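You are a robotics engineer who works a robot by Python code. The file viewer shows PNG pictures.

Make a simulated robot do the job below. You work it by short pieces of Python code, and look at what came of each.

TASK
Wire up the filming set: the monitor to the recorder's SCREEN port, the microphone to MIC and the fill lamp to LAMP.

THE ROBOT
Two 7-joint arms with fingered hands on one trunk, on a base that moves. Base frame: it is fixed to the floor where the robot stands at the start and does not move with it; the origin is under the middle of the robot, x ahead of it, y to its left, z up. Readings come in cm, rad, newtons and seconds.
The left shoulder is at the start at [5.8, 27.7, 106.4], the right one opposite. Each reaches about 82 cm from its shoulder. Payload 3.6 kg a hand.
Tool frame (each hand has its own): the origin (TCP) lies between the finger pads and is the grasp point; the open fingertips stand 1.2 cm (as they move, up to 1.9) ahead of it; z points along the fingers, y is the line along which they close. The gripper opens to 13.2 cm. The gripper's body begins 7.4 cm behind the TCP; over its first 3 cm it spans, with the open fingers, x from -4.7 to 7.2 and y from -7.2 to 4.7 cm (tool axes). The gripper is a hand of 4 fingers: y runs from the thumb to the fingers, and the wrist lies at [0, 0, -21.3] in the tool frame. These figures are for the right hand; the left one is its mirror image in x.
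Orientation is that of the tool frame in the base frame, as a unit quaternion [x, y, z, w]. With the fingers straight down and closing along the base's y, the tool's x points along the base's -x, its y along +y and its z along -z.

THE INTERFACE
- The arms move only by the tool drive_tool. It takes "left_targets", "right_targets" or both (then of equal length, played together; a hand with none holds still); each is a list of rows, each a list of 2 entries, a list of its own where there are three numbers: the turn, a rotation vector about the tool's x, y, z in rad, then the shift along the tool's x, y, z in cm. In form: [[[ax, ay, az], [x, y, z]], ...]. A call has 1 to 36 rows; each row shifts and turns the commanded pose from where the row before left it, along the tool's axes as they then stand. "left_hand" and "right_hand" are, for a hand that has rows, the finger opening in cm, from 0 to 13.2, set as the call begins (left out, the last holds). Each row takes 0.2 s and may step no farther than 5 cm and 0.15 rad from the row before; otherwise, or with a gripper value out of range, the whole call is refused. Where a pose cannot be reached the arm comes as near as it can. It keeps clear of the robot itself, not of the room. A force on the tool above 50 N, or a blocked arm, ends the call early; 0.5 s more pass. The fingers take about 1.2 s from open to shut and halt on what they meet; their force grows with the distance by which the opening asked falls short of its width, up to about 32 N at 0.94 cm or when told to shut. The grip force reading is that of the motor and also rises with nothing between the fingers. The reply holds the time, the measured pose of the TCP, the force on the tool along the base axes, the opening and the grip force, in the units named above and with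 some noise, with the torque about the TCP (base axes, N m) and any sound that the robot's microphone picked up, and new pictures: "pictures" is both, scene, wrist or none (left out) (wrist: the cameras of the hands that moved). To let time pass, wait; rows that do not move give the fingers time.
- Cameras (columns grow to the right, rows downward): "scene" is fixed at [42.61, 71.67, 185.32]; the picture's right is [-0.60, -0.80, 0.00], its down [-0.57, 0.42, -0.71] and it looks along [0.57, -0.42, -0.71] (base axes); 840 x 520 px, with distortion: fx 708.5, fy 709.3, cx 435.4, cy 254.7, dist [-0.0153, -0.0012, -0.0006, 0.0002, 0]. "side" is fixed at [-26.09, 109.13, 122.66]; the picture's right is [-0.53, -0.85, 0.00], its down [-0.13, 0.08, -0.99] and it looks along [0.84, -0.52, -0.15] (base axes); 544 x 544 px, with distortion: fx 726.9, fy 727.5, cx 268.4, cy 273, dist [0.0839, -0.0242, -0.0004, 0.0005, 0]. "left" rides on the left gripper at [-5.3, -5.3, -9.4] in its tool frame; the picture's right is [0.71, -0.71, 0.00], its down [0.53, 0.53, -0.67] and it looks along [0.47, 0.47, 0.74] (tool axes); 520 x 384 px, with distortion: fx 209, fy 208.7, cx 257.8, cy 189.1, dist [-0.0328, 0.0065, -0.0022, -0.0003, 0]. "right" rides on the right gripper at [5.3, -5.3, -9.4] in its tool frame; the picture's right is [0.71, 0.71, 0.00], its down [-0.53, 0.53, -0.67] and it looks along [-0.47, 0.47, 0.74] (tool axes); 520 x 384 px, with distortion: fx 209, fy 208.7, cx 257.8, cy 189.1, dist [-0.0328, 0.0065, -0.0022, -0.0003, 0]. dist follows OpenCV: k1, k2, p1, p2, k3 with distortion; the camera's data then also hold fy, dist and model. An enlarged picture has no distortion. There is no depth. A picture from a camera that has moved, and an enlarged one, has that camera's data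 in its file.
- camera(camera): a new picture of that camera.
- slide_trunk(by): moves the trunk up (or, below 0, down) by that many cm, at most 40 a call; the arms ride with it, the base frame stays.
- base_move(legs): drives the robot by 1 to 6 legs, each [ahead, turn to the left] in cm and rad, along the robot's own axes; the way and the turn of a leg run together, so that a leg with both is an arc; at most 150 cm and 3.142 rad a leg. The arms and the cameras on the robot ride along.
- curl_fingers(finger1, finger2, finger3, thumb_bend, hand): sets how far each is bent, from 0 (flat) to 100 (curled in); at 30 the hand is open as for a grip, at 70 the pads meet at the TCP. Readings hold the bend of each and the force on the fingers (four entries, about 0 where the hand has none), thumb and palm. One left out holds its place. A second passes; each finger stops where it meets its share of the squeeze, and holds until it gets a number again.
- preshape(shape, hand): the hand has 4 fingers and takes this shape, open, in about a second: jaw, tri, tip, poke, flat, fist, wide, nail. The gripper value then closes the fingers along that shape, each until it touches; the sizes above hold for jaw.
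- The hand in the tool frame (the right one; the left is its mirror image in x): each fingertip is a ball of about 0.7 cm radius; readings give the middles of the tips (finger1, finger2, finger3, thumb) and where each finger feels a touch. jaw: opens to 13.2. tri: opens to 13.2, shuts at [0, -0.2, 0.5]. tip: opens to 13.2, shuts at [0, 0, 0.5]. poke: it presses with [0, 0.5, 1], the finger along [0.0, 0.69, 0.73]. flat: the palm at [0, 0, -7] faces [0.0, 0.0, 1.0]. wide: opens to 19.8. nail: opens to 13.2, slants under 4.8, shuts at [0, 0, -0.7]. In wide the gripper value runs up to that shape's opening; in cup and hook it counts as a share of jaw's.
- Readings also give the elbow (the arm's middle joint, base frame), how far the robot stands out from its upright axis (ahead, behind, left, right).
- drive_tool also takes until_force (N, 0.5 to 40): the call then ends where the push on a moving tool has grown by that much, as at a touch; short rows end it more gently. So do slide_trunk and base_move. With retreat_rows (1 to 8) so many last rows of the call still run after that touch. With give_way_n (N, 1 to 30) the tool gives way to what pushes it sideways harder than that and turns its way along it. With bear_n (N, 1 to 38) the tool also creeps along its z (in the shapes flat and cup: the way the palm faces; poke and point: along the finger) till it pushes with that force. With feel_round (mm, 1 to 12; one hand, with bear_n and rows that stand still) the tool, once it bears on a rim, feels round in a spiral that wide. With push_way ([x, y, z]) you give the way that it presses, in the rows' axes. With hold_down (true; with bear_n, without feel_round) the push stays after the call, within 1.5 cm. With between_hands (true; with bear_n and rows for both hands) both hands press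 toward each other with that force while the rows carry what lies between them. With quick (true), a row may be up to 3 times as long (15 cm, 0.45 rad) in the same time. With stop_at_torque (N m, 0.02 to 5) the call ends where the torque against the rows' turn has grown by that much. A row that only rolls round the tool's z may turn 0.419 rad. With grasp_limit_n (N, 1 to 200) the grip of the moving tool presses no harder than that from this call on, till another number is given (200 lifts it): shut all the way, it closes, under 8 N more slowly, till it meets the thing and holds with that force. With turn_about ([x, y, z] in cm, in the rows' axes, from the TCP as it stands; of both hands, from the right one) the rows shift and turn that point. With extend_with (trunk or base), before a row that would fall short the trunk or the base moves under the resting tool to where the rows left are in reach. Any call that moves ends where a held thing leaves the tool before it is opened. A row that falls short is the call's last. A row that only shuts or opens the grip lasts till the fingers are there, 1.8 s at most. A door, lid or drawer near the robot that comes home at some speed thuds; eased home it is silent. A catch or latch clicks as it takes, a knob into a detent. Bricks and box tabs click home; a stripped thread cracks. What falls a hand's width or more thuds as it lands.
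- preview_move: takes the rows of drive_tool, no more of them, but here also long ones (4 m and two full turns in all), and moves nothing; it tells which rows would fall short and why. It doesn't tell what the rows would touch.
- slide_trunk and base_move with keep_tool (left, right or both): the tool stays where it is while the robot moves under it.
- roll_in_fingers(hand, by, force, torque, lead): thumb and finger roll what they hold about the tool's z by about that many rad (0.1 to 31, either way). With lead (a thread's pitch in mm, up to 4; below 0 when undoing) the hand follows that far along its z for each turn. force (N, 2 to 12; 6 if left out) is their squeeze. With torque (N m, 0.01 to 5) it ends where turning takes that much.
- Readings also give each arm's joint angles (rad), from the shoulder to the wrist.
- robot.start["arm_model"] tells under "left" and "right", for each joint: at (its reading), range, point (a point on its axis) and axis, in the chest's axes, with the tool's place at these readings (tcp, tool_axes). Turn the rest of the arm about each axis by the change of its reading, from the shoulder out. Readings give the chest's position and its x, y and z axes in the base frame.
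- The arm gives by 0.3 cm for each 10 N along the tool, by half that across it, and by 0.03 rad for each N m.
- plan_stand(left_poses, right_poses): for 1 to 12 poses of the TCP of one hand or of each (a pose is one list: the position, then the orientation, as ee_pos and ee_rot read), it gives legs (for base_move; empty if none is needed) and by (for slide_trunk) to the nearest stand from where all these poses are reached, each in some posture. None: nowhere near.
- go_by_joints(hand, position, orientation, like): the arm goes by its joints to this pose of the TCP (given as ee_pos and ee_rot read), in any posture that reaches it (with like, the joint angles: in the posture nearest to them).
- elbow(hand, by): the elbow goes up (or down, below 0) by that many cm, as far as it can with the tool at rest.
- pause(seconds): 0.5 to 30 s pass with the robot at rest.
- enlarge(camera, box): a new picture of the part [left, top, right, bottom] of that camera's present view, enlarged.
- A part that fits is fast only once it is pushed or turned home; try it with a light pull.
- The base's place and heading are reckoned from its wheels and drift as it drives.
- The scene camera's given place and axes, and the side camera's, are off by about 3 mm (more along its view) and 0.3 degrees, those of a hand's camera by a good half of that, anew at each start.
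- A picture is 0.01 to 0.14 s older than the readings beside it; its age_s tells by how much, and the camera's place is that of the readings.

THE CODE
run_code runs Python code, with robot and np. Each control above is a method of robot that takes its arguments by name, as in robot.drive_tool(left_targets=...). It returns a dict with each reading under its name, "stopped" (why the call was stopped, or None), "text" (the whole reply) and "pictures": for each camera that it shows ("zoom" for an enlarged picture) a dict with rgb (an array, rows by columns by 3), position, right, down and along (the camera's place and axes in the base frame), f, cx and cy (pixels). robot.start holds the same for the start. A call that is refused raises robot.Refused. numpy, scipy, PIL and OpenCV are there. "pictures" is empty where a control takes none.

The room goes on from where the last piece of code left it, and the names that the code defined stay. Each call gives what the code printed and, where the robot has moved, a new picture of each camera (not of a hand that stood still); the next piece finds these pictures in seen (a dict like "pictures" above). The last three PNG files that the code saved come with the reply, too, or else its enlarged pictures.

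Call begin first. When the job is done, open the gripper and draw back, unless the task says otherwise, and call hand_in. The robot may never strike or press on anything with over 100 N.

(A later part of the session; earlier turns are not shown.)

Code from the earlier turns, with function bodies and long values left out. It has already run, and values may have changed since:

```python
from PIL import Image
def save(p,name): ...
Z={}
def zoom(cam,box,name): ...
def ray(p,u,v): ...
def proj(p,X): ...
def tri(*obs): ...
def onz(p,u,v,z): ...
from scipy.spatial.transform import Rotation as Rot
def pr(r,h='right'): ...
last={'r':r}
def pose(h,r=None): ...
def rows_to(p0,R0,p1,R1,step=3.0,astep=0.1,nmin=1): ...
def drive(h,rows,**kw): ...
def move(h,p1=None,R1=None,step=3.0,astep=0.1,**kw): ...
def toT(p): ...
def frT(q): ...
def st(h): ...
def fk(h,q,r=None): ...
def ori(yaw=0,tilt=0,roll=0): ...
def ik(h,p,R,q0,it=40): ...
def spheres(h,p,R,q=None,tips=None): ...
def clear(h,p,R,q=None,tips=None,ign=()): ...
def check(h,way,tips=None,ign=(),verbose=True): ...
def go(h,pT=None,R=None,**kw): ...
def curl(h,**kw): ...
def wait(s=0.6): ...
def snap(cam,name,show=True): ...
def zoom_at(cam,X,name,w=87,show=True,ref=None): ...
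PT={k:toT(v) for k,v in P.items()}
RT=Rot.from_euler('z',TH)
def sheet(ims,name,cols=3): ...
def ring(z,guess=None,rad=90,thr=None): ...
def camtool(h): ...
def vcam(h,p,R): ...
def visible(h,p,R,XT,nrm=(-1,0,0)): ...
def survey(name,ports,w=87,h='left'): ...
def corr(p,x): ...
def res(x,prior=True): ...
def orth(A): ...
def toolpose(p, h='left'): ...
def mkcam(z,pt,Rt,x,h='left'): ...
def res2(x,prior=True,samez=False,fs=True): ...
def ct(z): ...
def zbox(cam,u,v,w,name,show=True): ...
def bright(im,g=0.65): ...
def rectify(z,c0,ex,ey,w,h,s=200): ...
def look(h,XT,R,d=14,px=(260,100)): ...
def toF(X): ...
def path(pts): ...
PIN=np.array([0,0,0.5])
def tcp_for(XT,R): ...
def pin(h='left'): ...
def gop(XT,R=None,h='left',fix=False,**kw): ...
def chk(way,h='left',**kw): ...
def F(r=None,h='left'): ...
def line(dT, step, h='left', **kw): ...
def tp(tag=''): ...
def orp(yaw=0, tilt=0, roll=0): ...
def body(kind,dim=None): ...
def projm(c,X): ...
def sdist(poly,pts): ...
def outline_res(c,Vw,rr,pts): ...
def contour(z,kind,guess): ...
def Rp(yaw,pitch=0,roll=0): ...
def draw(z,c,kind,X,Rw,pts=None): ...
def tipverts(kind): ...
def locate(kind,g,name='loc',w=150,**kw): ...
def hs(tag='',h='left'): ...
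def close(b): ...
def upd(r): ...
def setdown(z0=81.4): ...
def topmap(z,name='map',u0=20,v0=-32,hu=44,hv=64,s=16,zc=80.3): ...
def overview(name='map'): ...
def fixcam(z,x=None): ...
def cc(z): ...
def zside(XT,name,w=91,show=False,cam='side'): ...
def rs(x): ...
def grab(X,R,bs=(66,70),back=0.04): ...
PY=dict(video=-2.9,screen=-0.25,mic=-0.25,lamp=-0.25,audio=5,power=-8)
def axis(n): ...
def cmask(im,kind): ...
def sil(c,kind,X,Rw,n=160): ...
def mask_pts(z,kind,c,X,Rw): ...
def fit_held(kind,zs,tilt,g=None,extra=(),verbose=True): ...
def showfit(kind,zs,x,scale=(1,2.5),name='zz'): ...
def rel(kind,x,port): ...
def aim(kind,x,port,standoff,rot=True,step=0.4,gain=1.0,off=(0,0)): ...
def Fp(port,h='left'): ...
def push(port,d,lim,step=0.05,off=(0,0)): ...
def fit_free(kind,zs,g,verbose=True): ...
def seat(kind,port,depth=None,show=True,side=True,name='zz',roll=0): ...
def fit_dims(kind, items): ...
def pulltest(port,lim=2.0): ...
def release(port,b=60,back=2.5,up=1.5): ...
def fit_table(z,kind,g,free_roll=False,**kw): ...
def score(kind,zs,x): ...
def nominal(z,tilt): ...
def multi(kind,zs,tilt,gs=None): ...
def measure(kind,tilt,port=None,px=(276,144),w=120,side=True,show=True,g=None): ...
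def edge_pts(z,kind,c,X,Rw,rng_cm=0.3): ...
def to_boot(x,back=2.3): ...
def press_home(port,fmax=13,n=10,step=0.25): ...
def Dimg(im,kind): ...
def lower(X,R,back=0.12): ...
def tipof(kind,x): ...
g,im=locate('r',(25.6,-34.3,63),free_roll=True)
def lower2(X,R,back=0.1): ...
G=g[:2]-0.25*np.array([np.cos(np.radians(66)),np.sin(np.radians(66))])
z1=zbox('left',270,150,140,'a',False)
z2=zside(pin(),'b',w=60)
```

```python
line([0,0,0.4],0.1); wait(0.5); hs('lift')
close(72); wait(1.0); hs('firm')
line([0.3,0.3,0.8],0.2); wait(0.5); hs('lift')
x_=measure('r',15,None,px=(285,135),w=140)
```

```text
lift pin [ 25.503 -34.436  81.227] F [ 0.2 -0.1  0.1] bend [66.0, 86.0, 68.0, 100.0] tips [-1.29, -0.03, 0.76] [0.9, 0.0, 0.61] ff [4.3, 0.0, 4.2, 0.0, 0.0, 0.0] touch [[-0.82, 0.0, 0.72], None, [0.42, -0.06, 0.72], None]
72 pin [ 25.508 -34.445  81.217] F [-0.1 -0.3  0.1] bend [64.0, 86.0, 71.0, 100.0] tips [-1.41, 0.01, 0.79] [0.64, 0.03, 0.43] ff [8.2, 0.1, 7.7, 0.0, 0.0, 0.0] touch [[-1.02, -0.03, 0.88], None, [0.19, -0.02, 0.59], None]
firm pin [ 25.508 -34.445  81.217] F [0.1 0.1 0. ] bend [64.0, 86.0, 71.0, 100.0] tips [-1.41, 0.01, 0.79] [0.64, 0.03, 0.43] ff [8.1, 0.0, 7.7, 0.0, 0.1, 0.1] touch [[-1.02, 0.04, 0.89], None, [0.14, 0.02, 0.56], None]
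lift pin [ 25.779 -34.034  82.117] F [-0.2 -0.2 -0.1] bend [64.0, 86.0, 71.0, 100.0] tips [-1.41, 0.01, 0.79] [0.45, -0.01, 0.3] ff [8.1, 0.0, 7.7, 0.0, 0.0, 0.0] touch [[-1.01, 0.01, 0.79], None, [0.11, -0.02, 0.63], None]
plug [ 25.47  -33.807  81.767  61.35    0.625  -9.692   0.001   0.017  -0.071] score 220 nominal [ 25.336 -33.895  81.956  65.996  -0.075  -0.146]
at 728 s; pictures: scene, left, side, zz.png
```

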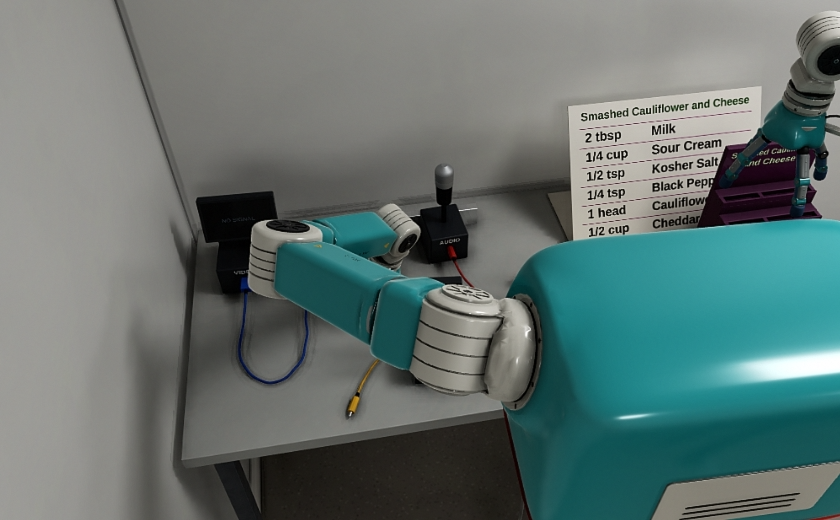

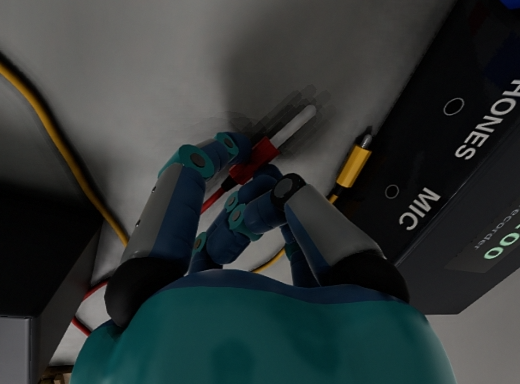

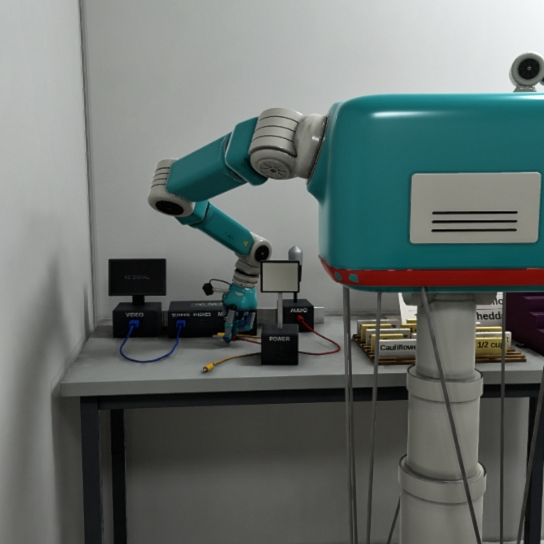

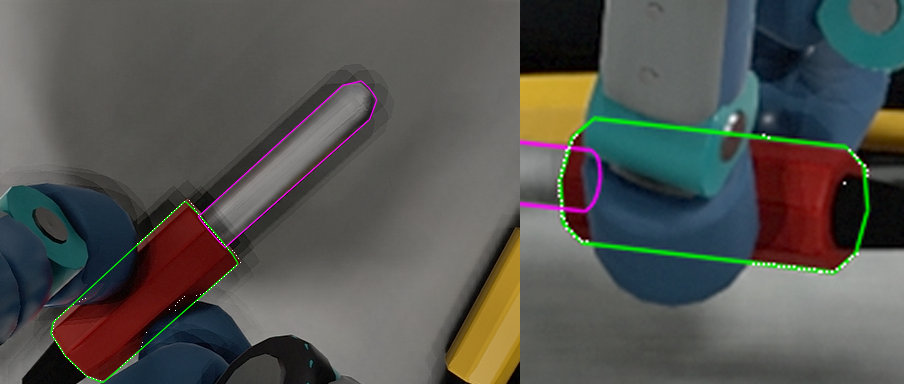

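```python
way=[([27.2,-32.8,84.4],orp(50,15)),([27.6,-32.4,84.6],orp(25,15)),([27.7,-33.0,84.3],orp(4.4,15))]
w=chk(way)
if w>0.8:
    for X,R in way:
        gop(X,R,step=0.6,astep=0.06,until_force=4.0); hs('c')
        if last['r']['stopped']: break
    wait(0.6)
    x_=measure('r',15,'mic',px=(285,135),w=140)
```

```text
[ 27.117 -32.899  84.883] clear (2.3, 'tip0', 'table') ikerr 0.0 elbow [  4.354 -21.059 119.961] q [ 1.061  1.032 -1.511  1.527 -2.015  1.106  1.822]
[ 27.483 -32.455  85.083] clear (3.4, 'wrist', 'lamph') ikerr 0.0 elbow [  3.265 -19.58  121.051] q [ 1.064  1.1   -1.547  1.57  -2.009  0.952  1.392]
[ 27.571 -33.01   84.783] clear (3.3, 'tip0', 'table') ikerr 0.0 elbow [  2.823 -19.041 121.478] q [ 1.067  1.126 -1.578  1.571 -1.954  0.829  1.003]
c pin [ 27.136 -32.855  84.407] F [ 1.1 -0.3 -0.3] bend [64.0, 86.0, 71.0, 100.0] tips [-1.41, 0.01, 0.79] [0.45, -0.01, 0.3] ff [8.0, 0.0, 7.6, 0.1, 0.1, 0.0] touch [[-1.02, 0.08, 0.8], None, [0.14, -0.02, 0.62], None]
c pin [ 27.65  -32.363  84.668] F [-0.4  0.   0.1] bend [64.0, 86.0, 71.0, 100.0] tips [-1.41, 0.01, 0.79] [0.45, -0.01, 0.3] ff [8.0, 0.0, 7.8, 0.0, 0.0, 0.1] touch [[-1.02, 0.03, 0.82], None, [0.21, 0.0, 0.55], None]
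c pin [ 27.605 -32.983  84.257] F [-0.5 -0.1 -0.3] bend [64.0, 86.0, 72.0, 100.0] tips [-1.41, 0.01, 0.79] [0.45, -0.01, 0.3] ff [7.9, 0.0, 7.5, 0.0, 0.0, 0.0] touch [[-0.95, 0.03, 0.78], None, [0.09, 0.05, 0.55], None]
plug [ 27.968 -32.696  83.733   4.631   7.162  28.922   0.008   0.014   0.002] score 221 nominal [ 27.769 -32.633  84.054   4.65   -0.181  -0.451]
tip rel. port (along,left,up) [-1.353  0.268  0.319] yaw,pitch,roll rel [ 4.881  7.162 28.922]
at 734 s; pictures: scene, left, side, zz.png
```

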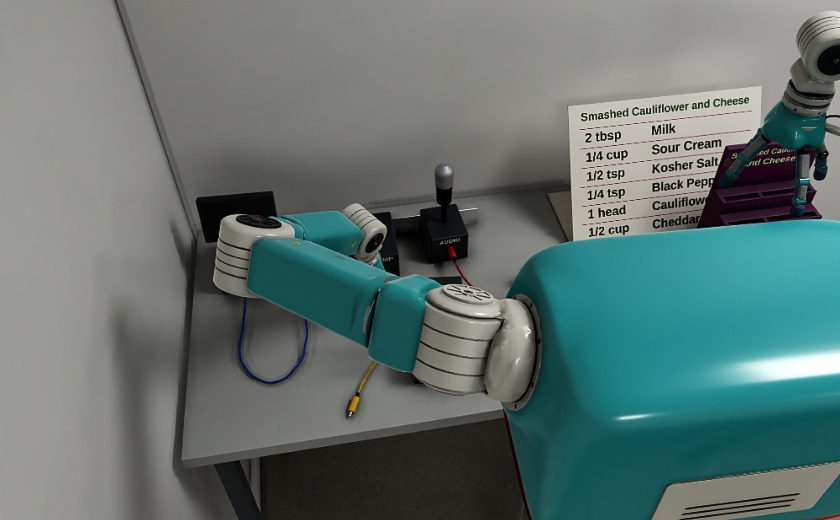

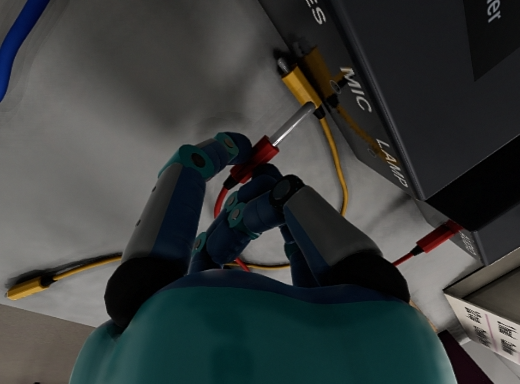

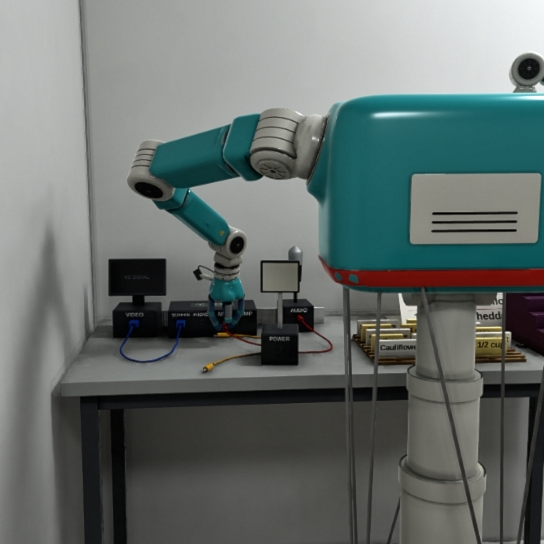

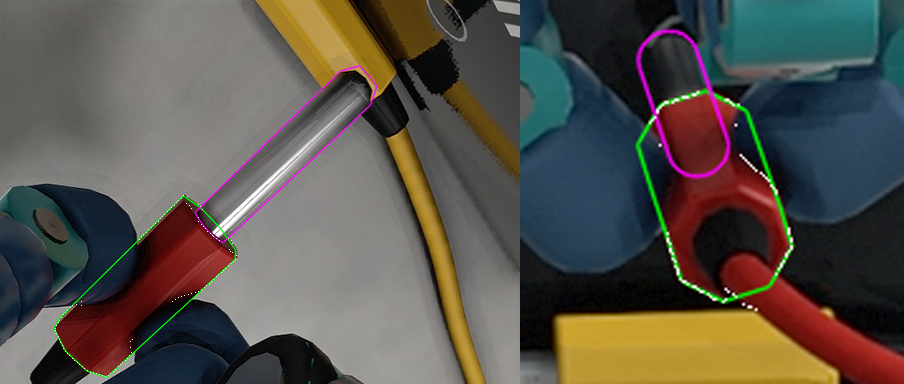

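```python
g=aim('r',x_,'mic',0.8); hs('aim')
x_=measure('r',8,'mic',px=(285,135),w=140,g=g)
p,R=pose('left'); print(check('left',[(toT(p)+axis('mic')*2.7,R)]))
```

```text
aim pin [ 28.423 -33.03   84.595] F [ 0.1 -0.3 -0.1] bend [64.0, 86.0, 72.0, 100.0] tips [-1.41, 0.01, 0.79] [0.45, 0.0, 0.34] ff [6.9, 0.1, 7.3, 0.0, 0.1, 0.0] touch [[-1.0, 0.04, 0.88], None, [0.21, 0.08, 0.8], None]
plug [ 28.496 -32.627  83.976   0.122   2.168  28.082   0.017   0.056   0.039] score 233 nominal [ 28.333 -32.517  84.379  -0.232  -0.277  -0.025]
tip rel. port (along,left,up) [-0.777 -0.011  0.171] yaw,pitch,roll rel [ 0.372  2.168 28.082]
[ 31.055 -33.041  85.09 ] clear (0.7, 'kn3', 'rec') ikerr 0.0 elbow [  5.442 -22.12  120.401] q [ 1.116  0.997 -1.542  1.275 -1.651  0.941  0.608]
0.7
at 736 s; pictures: scene, left, side, zz.png
```

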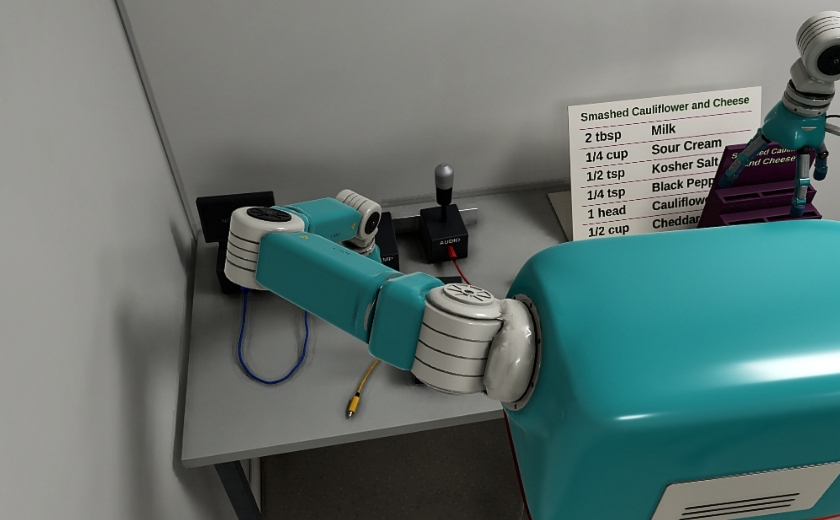

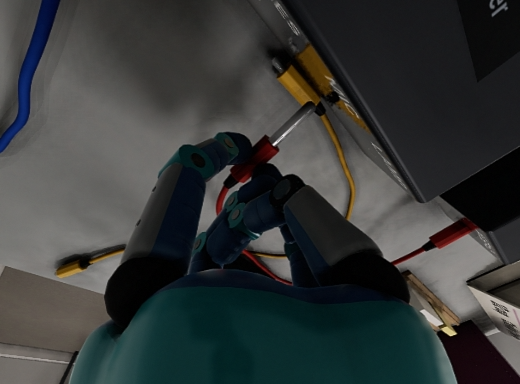

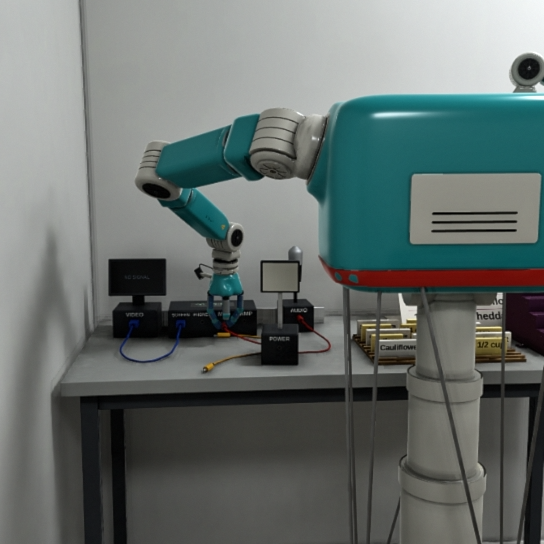

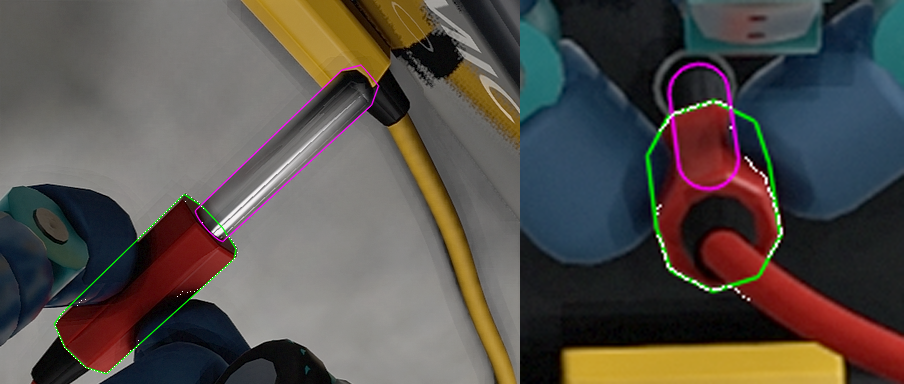

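```python
g=aim('r',x_,'mic',0.2,rot=False); hs('aim')
x_=measure('r',8,'mic',px=(285,135),w=140,g=g)
e=rel('r',x_,'mic')
if abs(e[1])<0.15 and abs(e[2])<0.2:
    push('mic',0.2,3,off=(-e[1],-e[2]))
    push('mic',0.8,4); hs('in')
    z1=zbox('left',285,135,140,'a',False); z2=zside(pin(),'b',w=60)
    sheet([z1['rgb'],z2['rgb']],'zz2')
```

```text
aim pin [ 28.876 -32.907  84.485] F [ 0.4  0.2 -0.2] bend [64.0, 86.0, 72.0, 100.0] tips [-1.41, 0.01, 0.79] [0.45, 0.0, 0.34] ff [6.8, 0.0, 7.2, 0.0, 0.1, 0.0] touch [[-1.06, -0.05, 0.81], None, [0.19, 0.1, 0.81], None]
plug [ 29.029 -32.58   83.824   0.265   2.949 -16.05    0.008   0.035   0.004] score 223 nominal [ 28.884 -32.469  84.266  -0.172  -0.291  -0.122]
tip rel. port (along,left,up) [-0.247  0.05   0.08 ] yaw,pitch,roll rel [  0.515   2.949 -16.05 ]
tip rel. port (along,left,up) [-0.247  0.05   0.08 ] yaw,pitch,roll rel [  0.515   2.949 -16.05 ]
moved [ 0.295  0.02  -0.25 ] F [0.2 0.1 0.2] ff 6.8 7.1 []
moved [ 0.588 -0.086  0.07 ] F [ 0.  -0.   0.1] ff 6.6 7.0 []
in pin [ 29.759 -32.977  84.305] F [ 0.  -0.   0.1] bend [64.0, 86.0, 72.0, 100.0] tips [-1.41, 0.01, 0.79] [0.45, 0.0, 0.34] ff [6.6, 0.0, 7.0, 0.1, 0.0, 0.0] touch [[-1.08, 0.01, 0.95], None, [0.25, 0.1, 0.92], None]
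at 744 s; pictures: scene, left, side, zz.png, zz2.png
```

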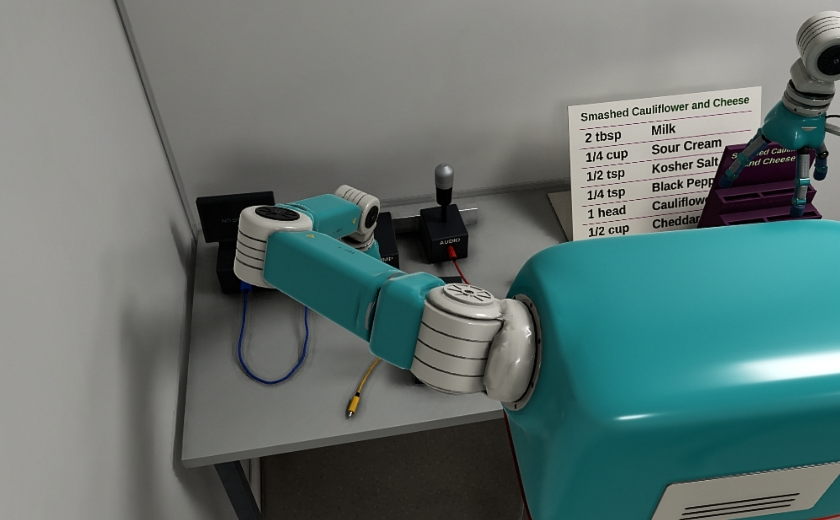

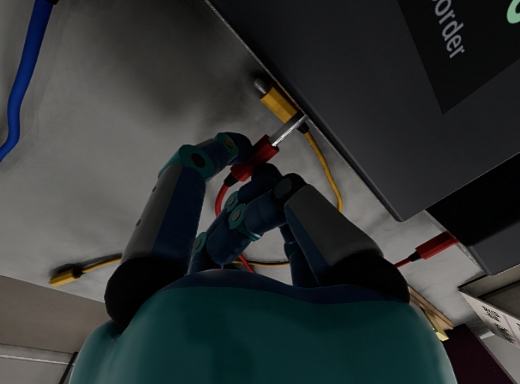

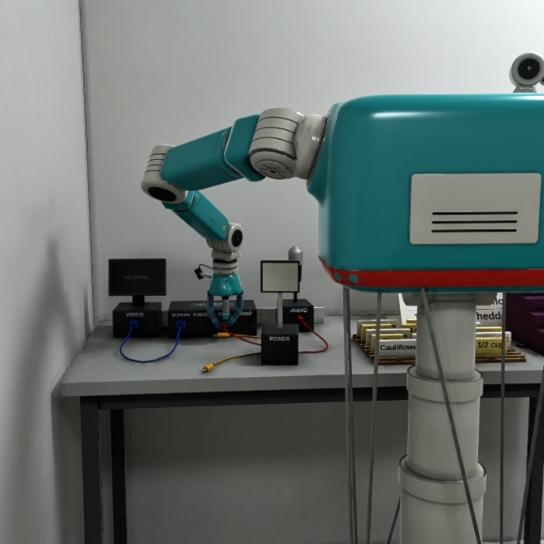

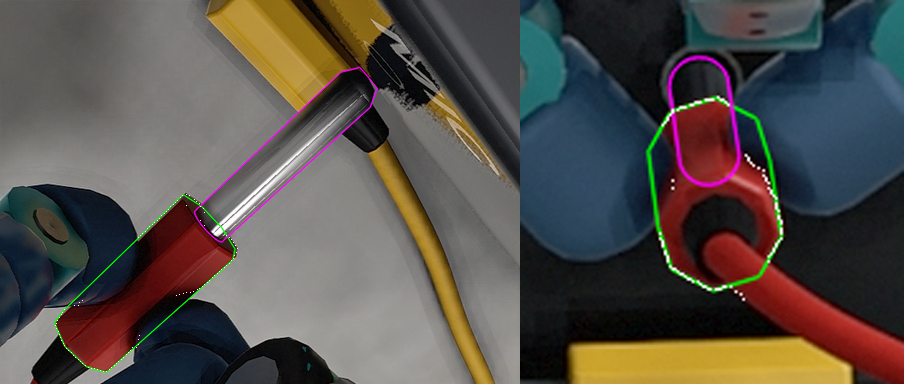

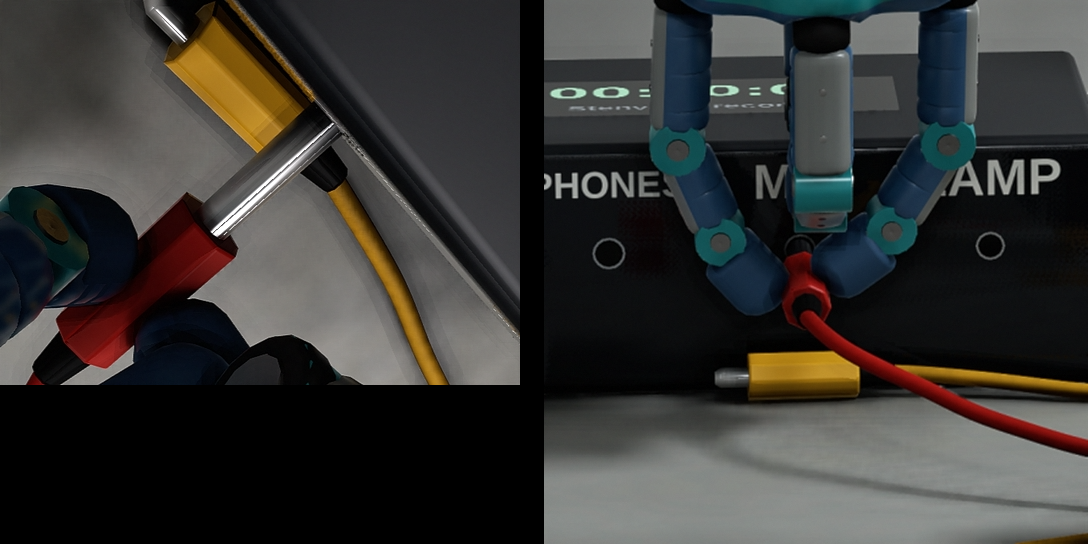

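```python
push('mic',0.8,4); hs('in')
if Fp('mic')[0]>-3:
    push('mic',0.7,4.5); hs('in')
x_=seat('r','mic',depth=1.9)
```

```text
STOPPED: stopped in row 9 (left hand): the force on the tool changed by as much as was asked; the comman
moved [ 0.322  0.079 -0.01 ] F [-0.4 -0.2  1.4] ff 7.2 7.5 []
in pin [ 30.081 -32.9    84.295] F [-0.4 -0.2  1.4] bend [64.0, 86.0, 72.0, 100.0] tips [-1.41, 0.01, 0.79] [0.45, 0.0, 0.34] ff [7.2, 0.0, 7.5, 0.0, 0.0, 0.0] touch [[-1.07, -0.09, 0.9], None, [0.18, 0.05, 0.89], None]
STOPPED: stopped in row 7 (left hand): the force on the tool changed by as much as was asked; the comman
moved [ 0.045 -0.007 -0.001] F [-3.1 -0.1  2. ] ff 7.4 7.8 []
in pin [ 30.126 -32.907  84.294] F [-3.1 -0.1  2. ] bend [64.0, 86.0, 72.0, 100.0] tips [-1.41, 0.01, 0.79] [0.45, 0.0, 0.34] ff [7.4, 0.0, 7.8, 0.0, 0.0, 0.0] touch [[-1.05, 0.02, 0.97], None, [0.23, 0.03, 0.95], None]
plug [ 31.117 -32.633  83.454  -0.174   5.95  -14.799   0.007   0.007   0.019] [46, 96]
tip rel. port (along,left,up) [ 1.823 -0.029 -0.054] yaw,pitch,roll rel [  0.076   5.95  -14.799]
at 749 s; pictures: scene, side, zz.png
```

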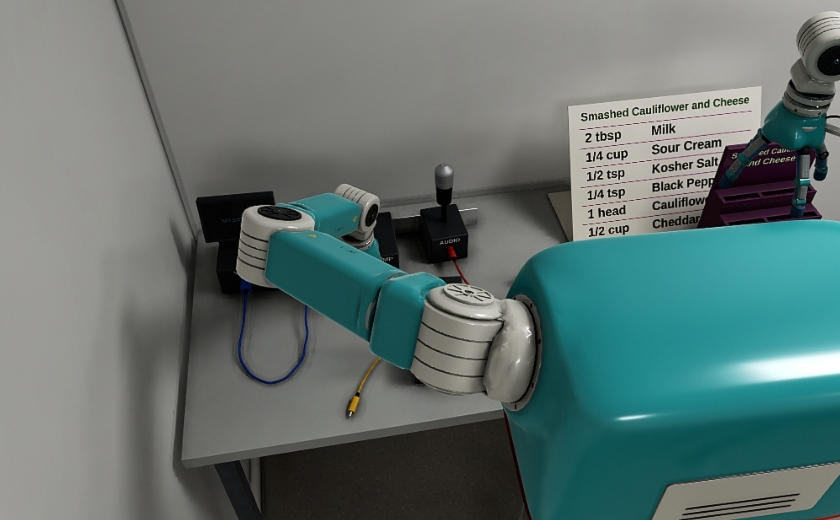

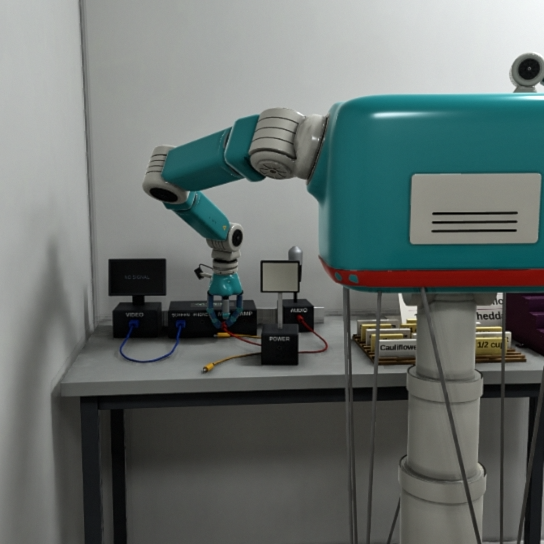

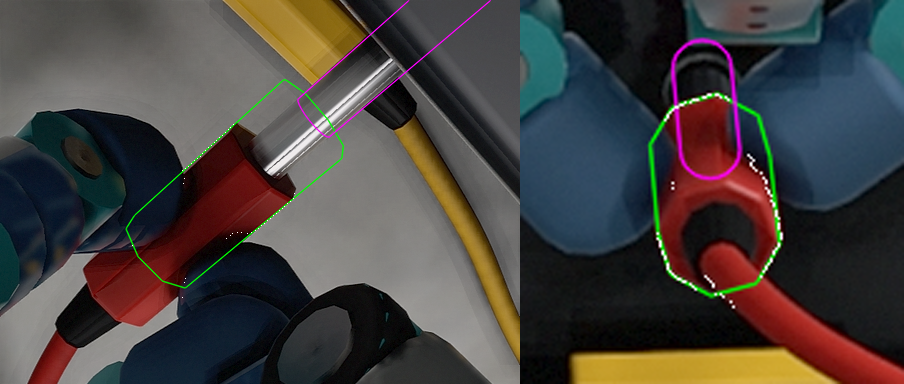

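```python
push('mic',-0.1,20,off=(0,0.2)); hs('up')
x_=seat('r','mic',depth=1.0)
```

```text
moved [ 0.032 -0.12   0.21 ] F [-0.4 -0.1  0.1] ff 7.0 7.4 []
up pin [ 30.157 -33.028  84.504] F [-0.4 -0.1  0.1] bend [64.0, 86.0, 72.0, 100.0] tips [-1.41, 0.01, 0.79] [0.45, 0.0, 0.34] ff [7.0, 0.0, 7.4, 0.1, 0.1, 0.1] touch [[-1.01, 0.05, 0.89], None, [0.23, 0.09, 0.91], None]
plug [ 30.302 -32.597  83.793  -0.01    3.104 -16.447   0.007  -0.008   0.024] [103, 97]
tip rel. port (along,left,up) [1.026 0.017 0.061] yaw,pitch,roll rel [  0.24    3.104 -16.447]
at 751 s; pictures: scene, side, zz.png
```

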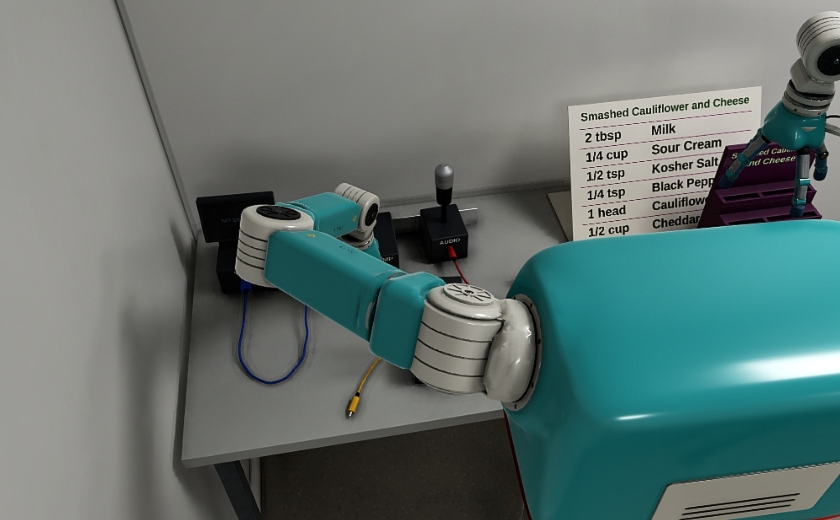

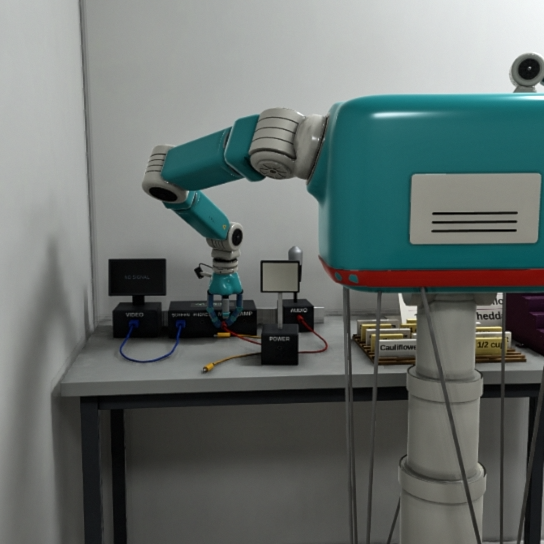

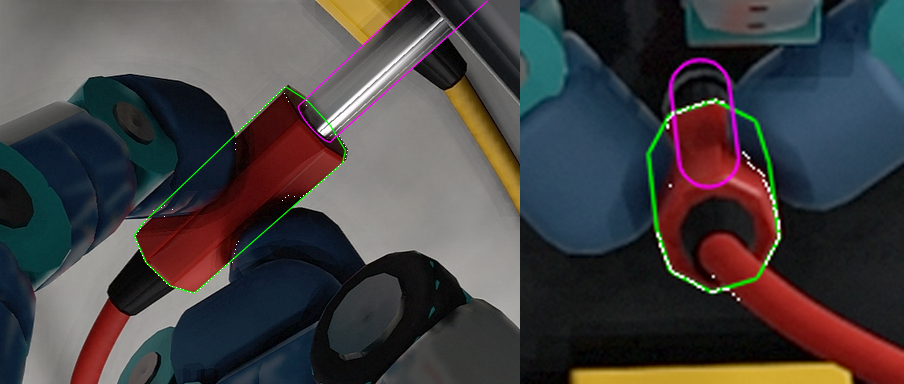

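```python
push('mic',0.0,20,off=(0,0.12))
for k in range(4):
    f=Fp('mic')
    r=line(Rp(PY['mic']).apply([0.3,np.clip(f[1]*0.03,-0.04,0.04),np.clip(f[2]*0.04,-0.05,0.05)]),0.05,until_force=5.0); wait(0.5); hs(k)
    if Fp('mic')[0]<-5: break
x_=seat('r','mic',depth=1.7)
```

```text
moved [-0.067  0.215 -0.02 ] F [-0.9  1.   1. ] ff 0.0 0.1 []
0 pin [ 30.447 -32.717  84.724] F [-1.5  3.7  3.2] bend [70.0, 86.0, 70.0, 100.0] tips [-0.65, -0.01, 0.46] [0.72, -0.01, 0.48] ff [6.2, 0.0, 2.4, 0.0, 0.0, 0.0] touch [[-0.47, -0.39, 1.24], None, [0.55, 0.32, 1.23], None]
STOPPED: stopped in row 3 (left hand): the held thing left the tool; the commanded pose is now the measu
1 pin [ 30.438 -32.744  84.704] F [-1.2  2.2  2.6] bend [70.0, 86.0, 73.0, 100.0] tips [-0.72, 0.02, 0.53] [0.16, -0.09, 0.21] ff [0.1, 0.0, 0.0, 0.0, 0.0, 0.0] touch None
2 pin [ 30.643 -32.682  84.834] F [-0.9  1.2  3.8] bend [71.0, 86.0, 71.0, 100.0] tips [-0.59, 0.02, 0.49] [0.48, 0.0, 0.49] ff [4.3, 0.0, 2.5, 0.1, 0.0, 0.0] touch [[-0.41, -0.16, 1.02], None, [0.25, 0.15, 0.84], None]
STOPPED: stopped in row 4 (left hand): the held thing left the tool; the commanded pose is now the measu
3 pin [ 30.715 -32.714  84.804] F [0.1 0.3 2.6] bend [71.0, 86.0, 71.0, 100.0] tips [-0.5, -0.03, 0.41] [0.56, -0.01, 0.37] ff [0.1, 0.0, 0.0, 0.0, 0.0, 0.0] touch None
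plug [ 30.414 -32.694  83.845  -2.739 -12.593 -14.418  -0.021   0.02   -0.023] [57, 98]
tip rel. port (along,left,up) [ 1.032 -0.289 -1.111] yaw,pitch,roll rel [ -2.489 -12.593 -14.418]
at 760 s; pictures: scene, left, side, zz.png
```

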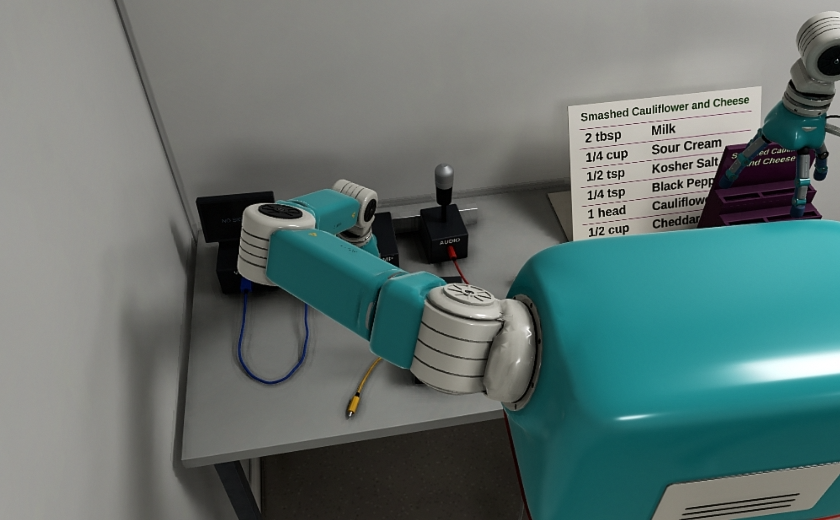

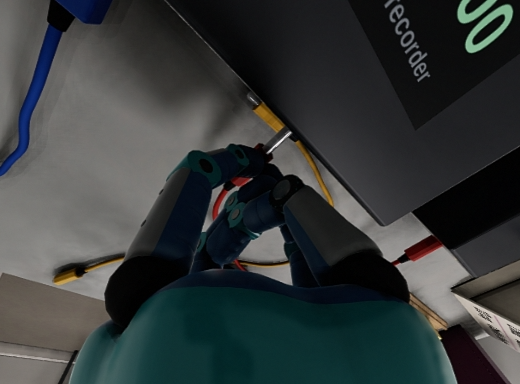

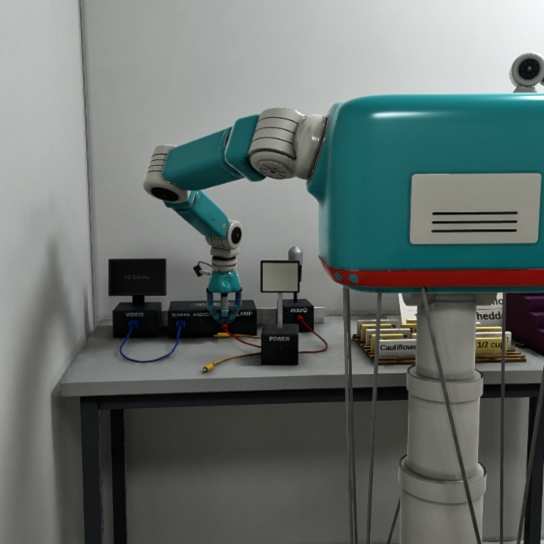

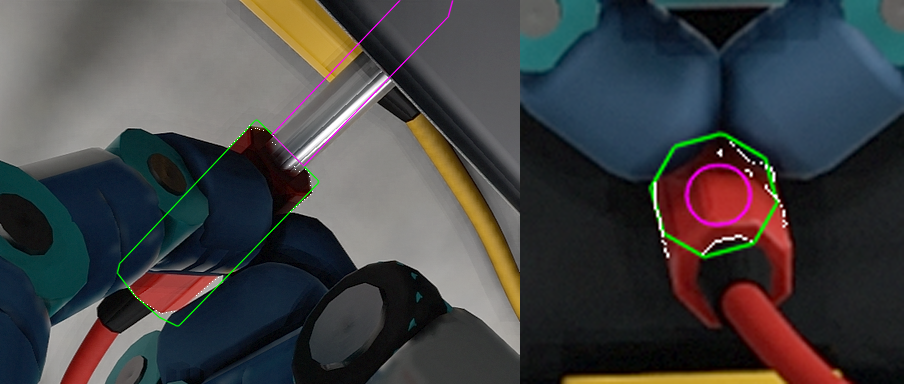

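```python
r=line([0,0,0.25],0.05)
if r['stopped']: line([0,0,0.2],0.05)
wait(0.5); hs('up')
close(66); close(61); wait(0.5)
x_=seat('r','mic',depth=1.0)
```

```text
up pin [ 30.825 -32.643  84.934] F [0.4 0.  0.1] bend [72.0, 86.0, 70.0, 100.0] tips [-0.44, -0.05, 0.33] [0.56, -0.01, 0.37] ff [0.1, 0.1, 0.0, 0.0, 0.0, 0.0] touch None
66 pin [ 30.816 -32.648  84.924] F [-0.2 -0.   0. ] bend [66.0, 86.0, 66.0, 100.0] tips [-1.28, 0.01, 0.61] [1.24, 0.02, 0.51] ff [0.0, 0.1, 0.0, 0.1, 0.0, 0.0] touch None
61 pin [ 30.816 -32.648  84.924] F [-0.1 -0.  -0.1] bend [61.0, 86.0, 61.0, 100.0] tips [-2.16, 0.09, 0.58] [2.14, 0.08, 0.53] ff [0.0, 0.1, 0.0, 0.1, 0.0, 0.1] touch None
plug [ 30.184 -32.795  83.591   2.858   6.541   1.261  -0.014   0.042  -0.077] [140, 149]
tip rel. port (along,left,up) [0.879 0.042 0.129] yaw,pitch,roll rel [3.108 6.541 1.261]
at 764 s; pictures: scene, left, side, zz.png
```

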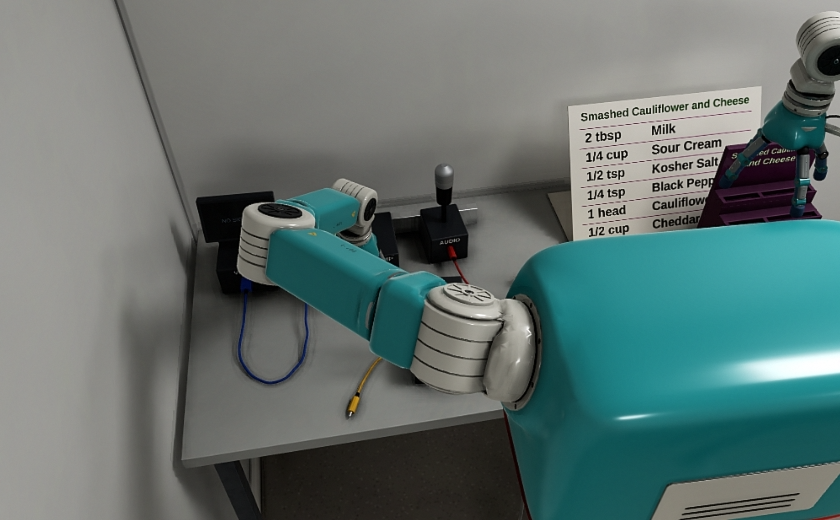

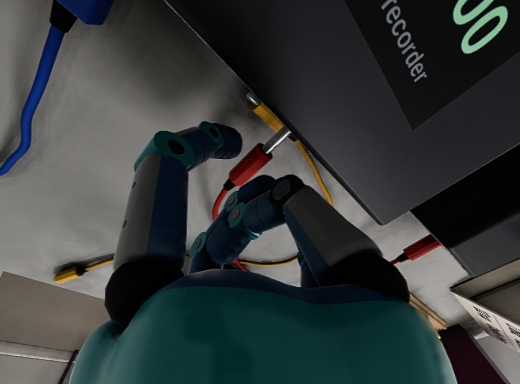

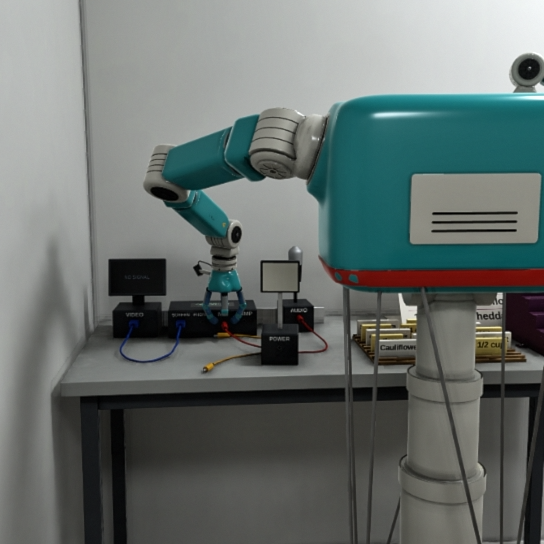

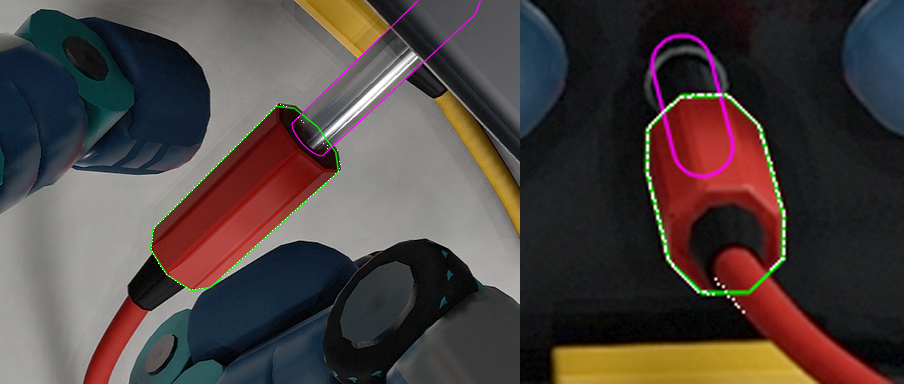

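```python
gop([29.9,-32.8,84.3],orp(0,13),step=0.2,astep=0.02); wait(0.6)
x_=seat('r','mic',depth=0.9)
xx=x_.copy(); xx[2]-=0.12
to_boot(xx,0.35); hs('at')
x_=seat('r','mic',depth=0.9)
pt,Rt=toolpose(Z['hw'])[:2]; now=toT(pt+Rt.apply(PIN)); print('pin rel plug',now-x_[:3]-x_[6:9])
```

```text
plug [ 30.153 -32.794  83.601   2.856   6.587   1.2    -0.007   0.029  -0.047] [135, 150]
tip rel. port (along,left,up) [0.848 0.043 0.142] yaw,pitch,roll rel [3.106 6.587 1.2  ]
shift [ 0.017  0.098 -0.955]
at pin [ 29.824 -32.84   83.473] F [-0.3  0.3 -0.1] bend [61.0, 86.0, 61.0, 100.0] tips [-2.16, 0.09, 0.58] [2.14, 0.08, 0.53] ff [0.0, 0.0, 0.0, 0.0, 0.0, 0.1] touch None
plug [ 30.244 -32.793  83.581   3.004   6.618   1.229   0.002  -0.044  -0.008] [110, 110]
tip rel. port (along,left,up) [0.938 0.055 0.125] yaw,pitch,roll rel [3.254 6.618 1.229]
pin rel plug [-0.391 -0.057 -0.13 ]
at 769 s; pictures: scene, left, side, zz.png
```

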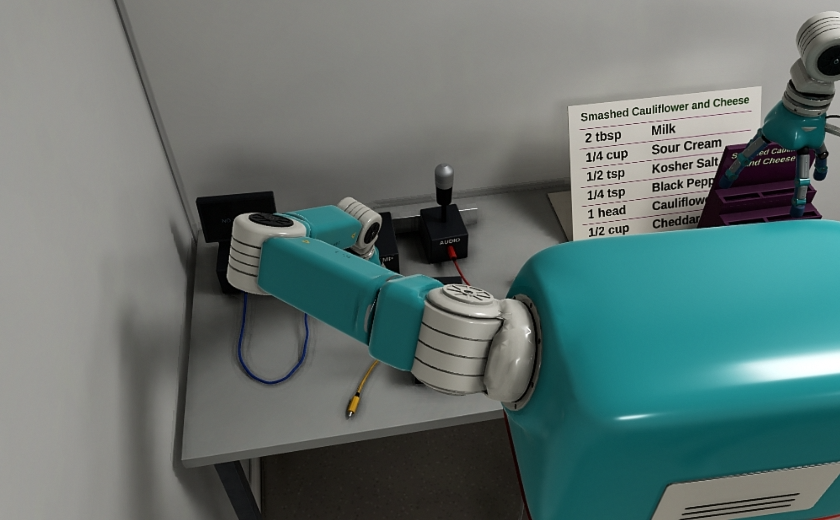

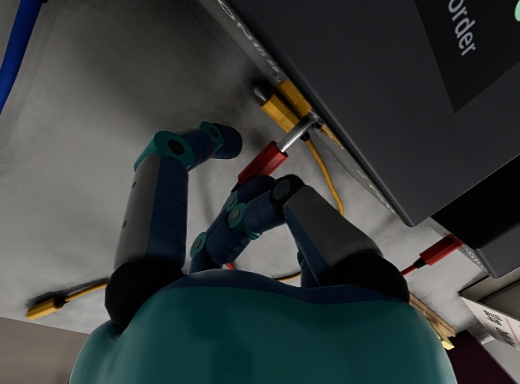

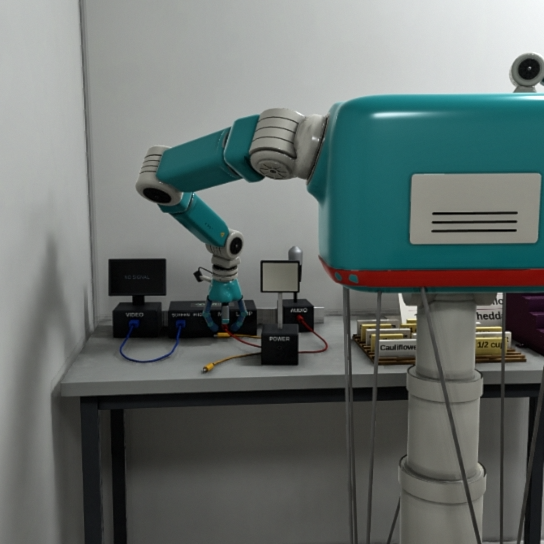

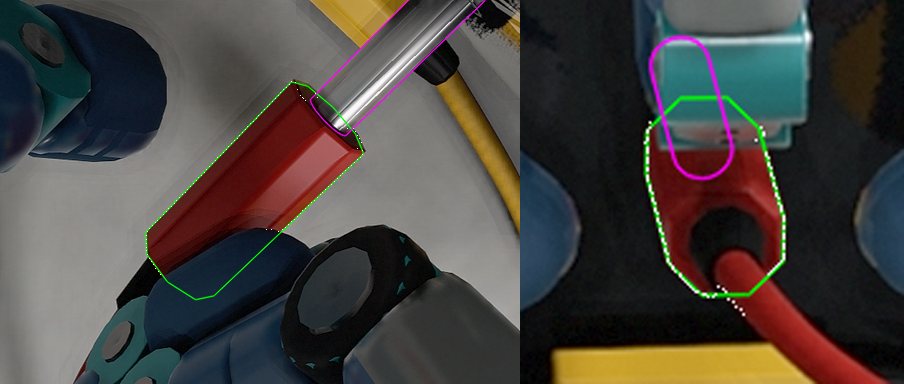

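```python
line([0,0,-0.08],0.08); wait(0.5)
close(65); close(67); close(69)
# level it: turn about the mouth of the hole
Rc=Rp(x_[3],x_[4],0); dR=Rp(PY['mic'])*Rc.inv(); dR=Rot.from_rotvec(dR.as_rotvec()*0.85)
c0=PT['mic']+axis('mic')*0.3
p,R=pose('left'); p1=c0+dR.apply(toT(p)-c0); R1=RT*dR*RT.inv()*R
r=drive('left',rows_to(p,R,frT(p1),R1,0.1,0.02),until_force=4.0); wait(0.5); hs('level')
x_=seat('r','mic',depth=0.9)
```

```text
65 pin [ 29.865 -32.831  83.383] F [0.1 0.  0. ] bend [65.0, 86.0, 65.0, 100.0] tips [-1.54, 0.03, 0.63] [1.52, -0.01, 0.52] ff [0.1, 0.0, 0.0, 0.0, 0.0, 0.0] touch None
67 pin [ 29.869 -32.817  83.373] F [ 0.1  0.3 -0.1] bend [68.0, 86.0, 67.0, 100.0] tips [-1.14, 0.03, 0.42] [1.18, 0.05, 0.44] ff [0.7, 0.1, 0.7, 0.0, 0.0, 0.0] touch [[-0.62, -0.05, 0.25], None, [0.66, 0.01, 0.29], None]
69 pin [ 29.86  -32.822  83.373] F [-0.5  0.5  0.7] bend [67.0, 86.0, 67.0, 100.0] tips [-0.81, 0.02, 0.65] [0.82, -0.08, 0.66] ff [6.4, 0.1, 6.2, 0.0, 0.0, 0.0] touch [[-0.46, 0.03, 0.5], None, [0.52, 0.04, 0.48], None]
level pin [ 29.938 -32.682  83.704] F [-0.3 -0.7 -0.5] bend [68.0, 86.0, 67.0, 100.0] tips [-0.81, 0.02, 0.65] [0.82, -0.08, 0.66] ff [5.8, 0.0, 6.0, 0.0, 0.0, 0.0] touch [[-0.5, -0.08, 0.46], None, [0.52, 0.03, 0.43], None]
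plug [ 30.279 -32.66   84.054   1.012  -0.019   2.86   -0.003  -0.004  -0.02 ] [88, 86]
tip rel. port (along,left,up) [1.008 0.034 0.078] yaw,pitch,roll rel [ 1.262 -0.019  2.86 ]
at 776 s; pictures: scene, left, side, zz.png
```

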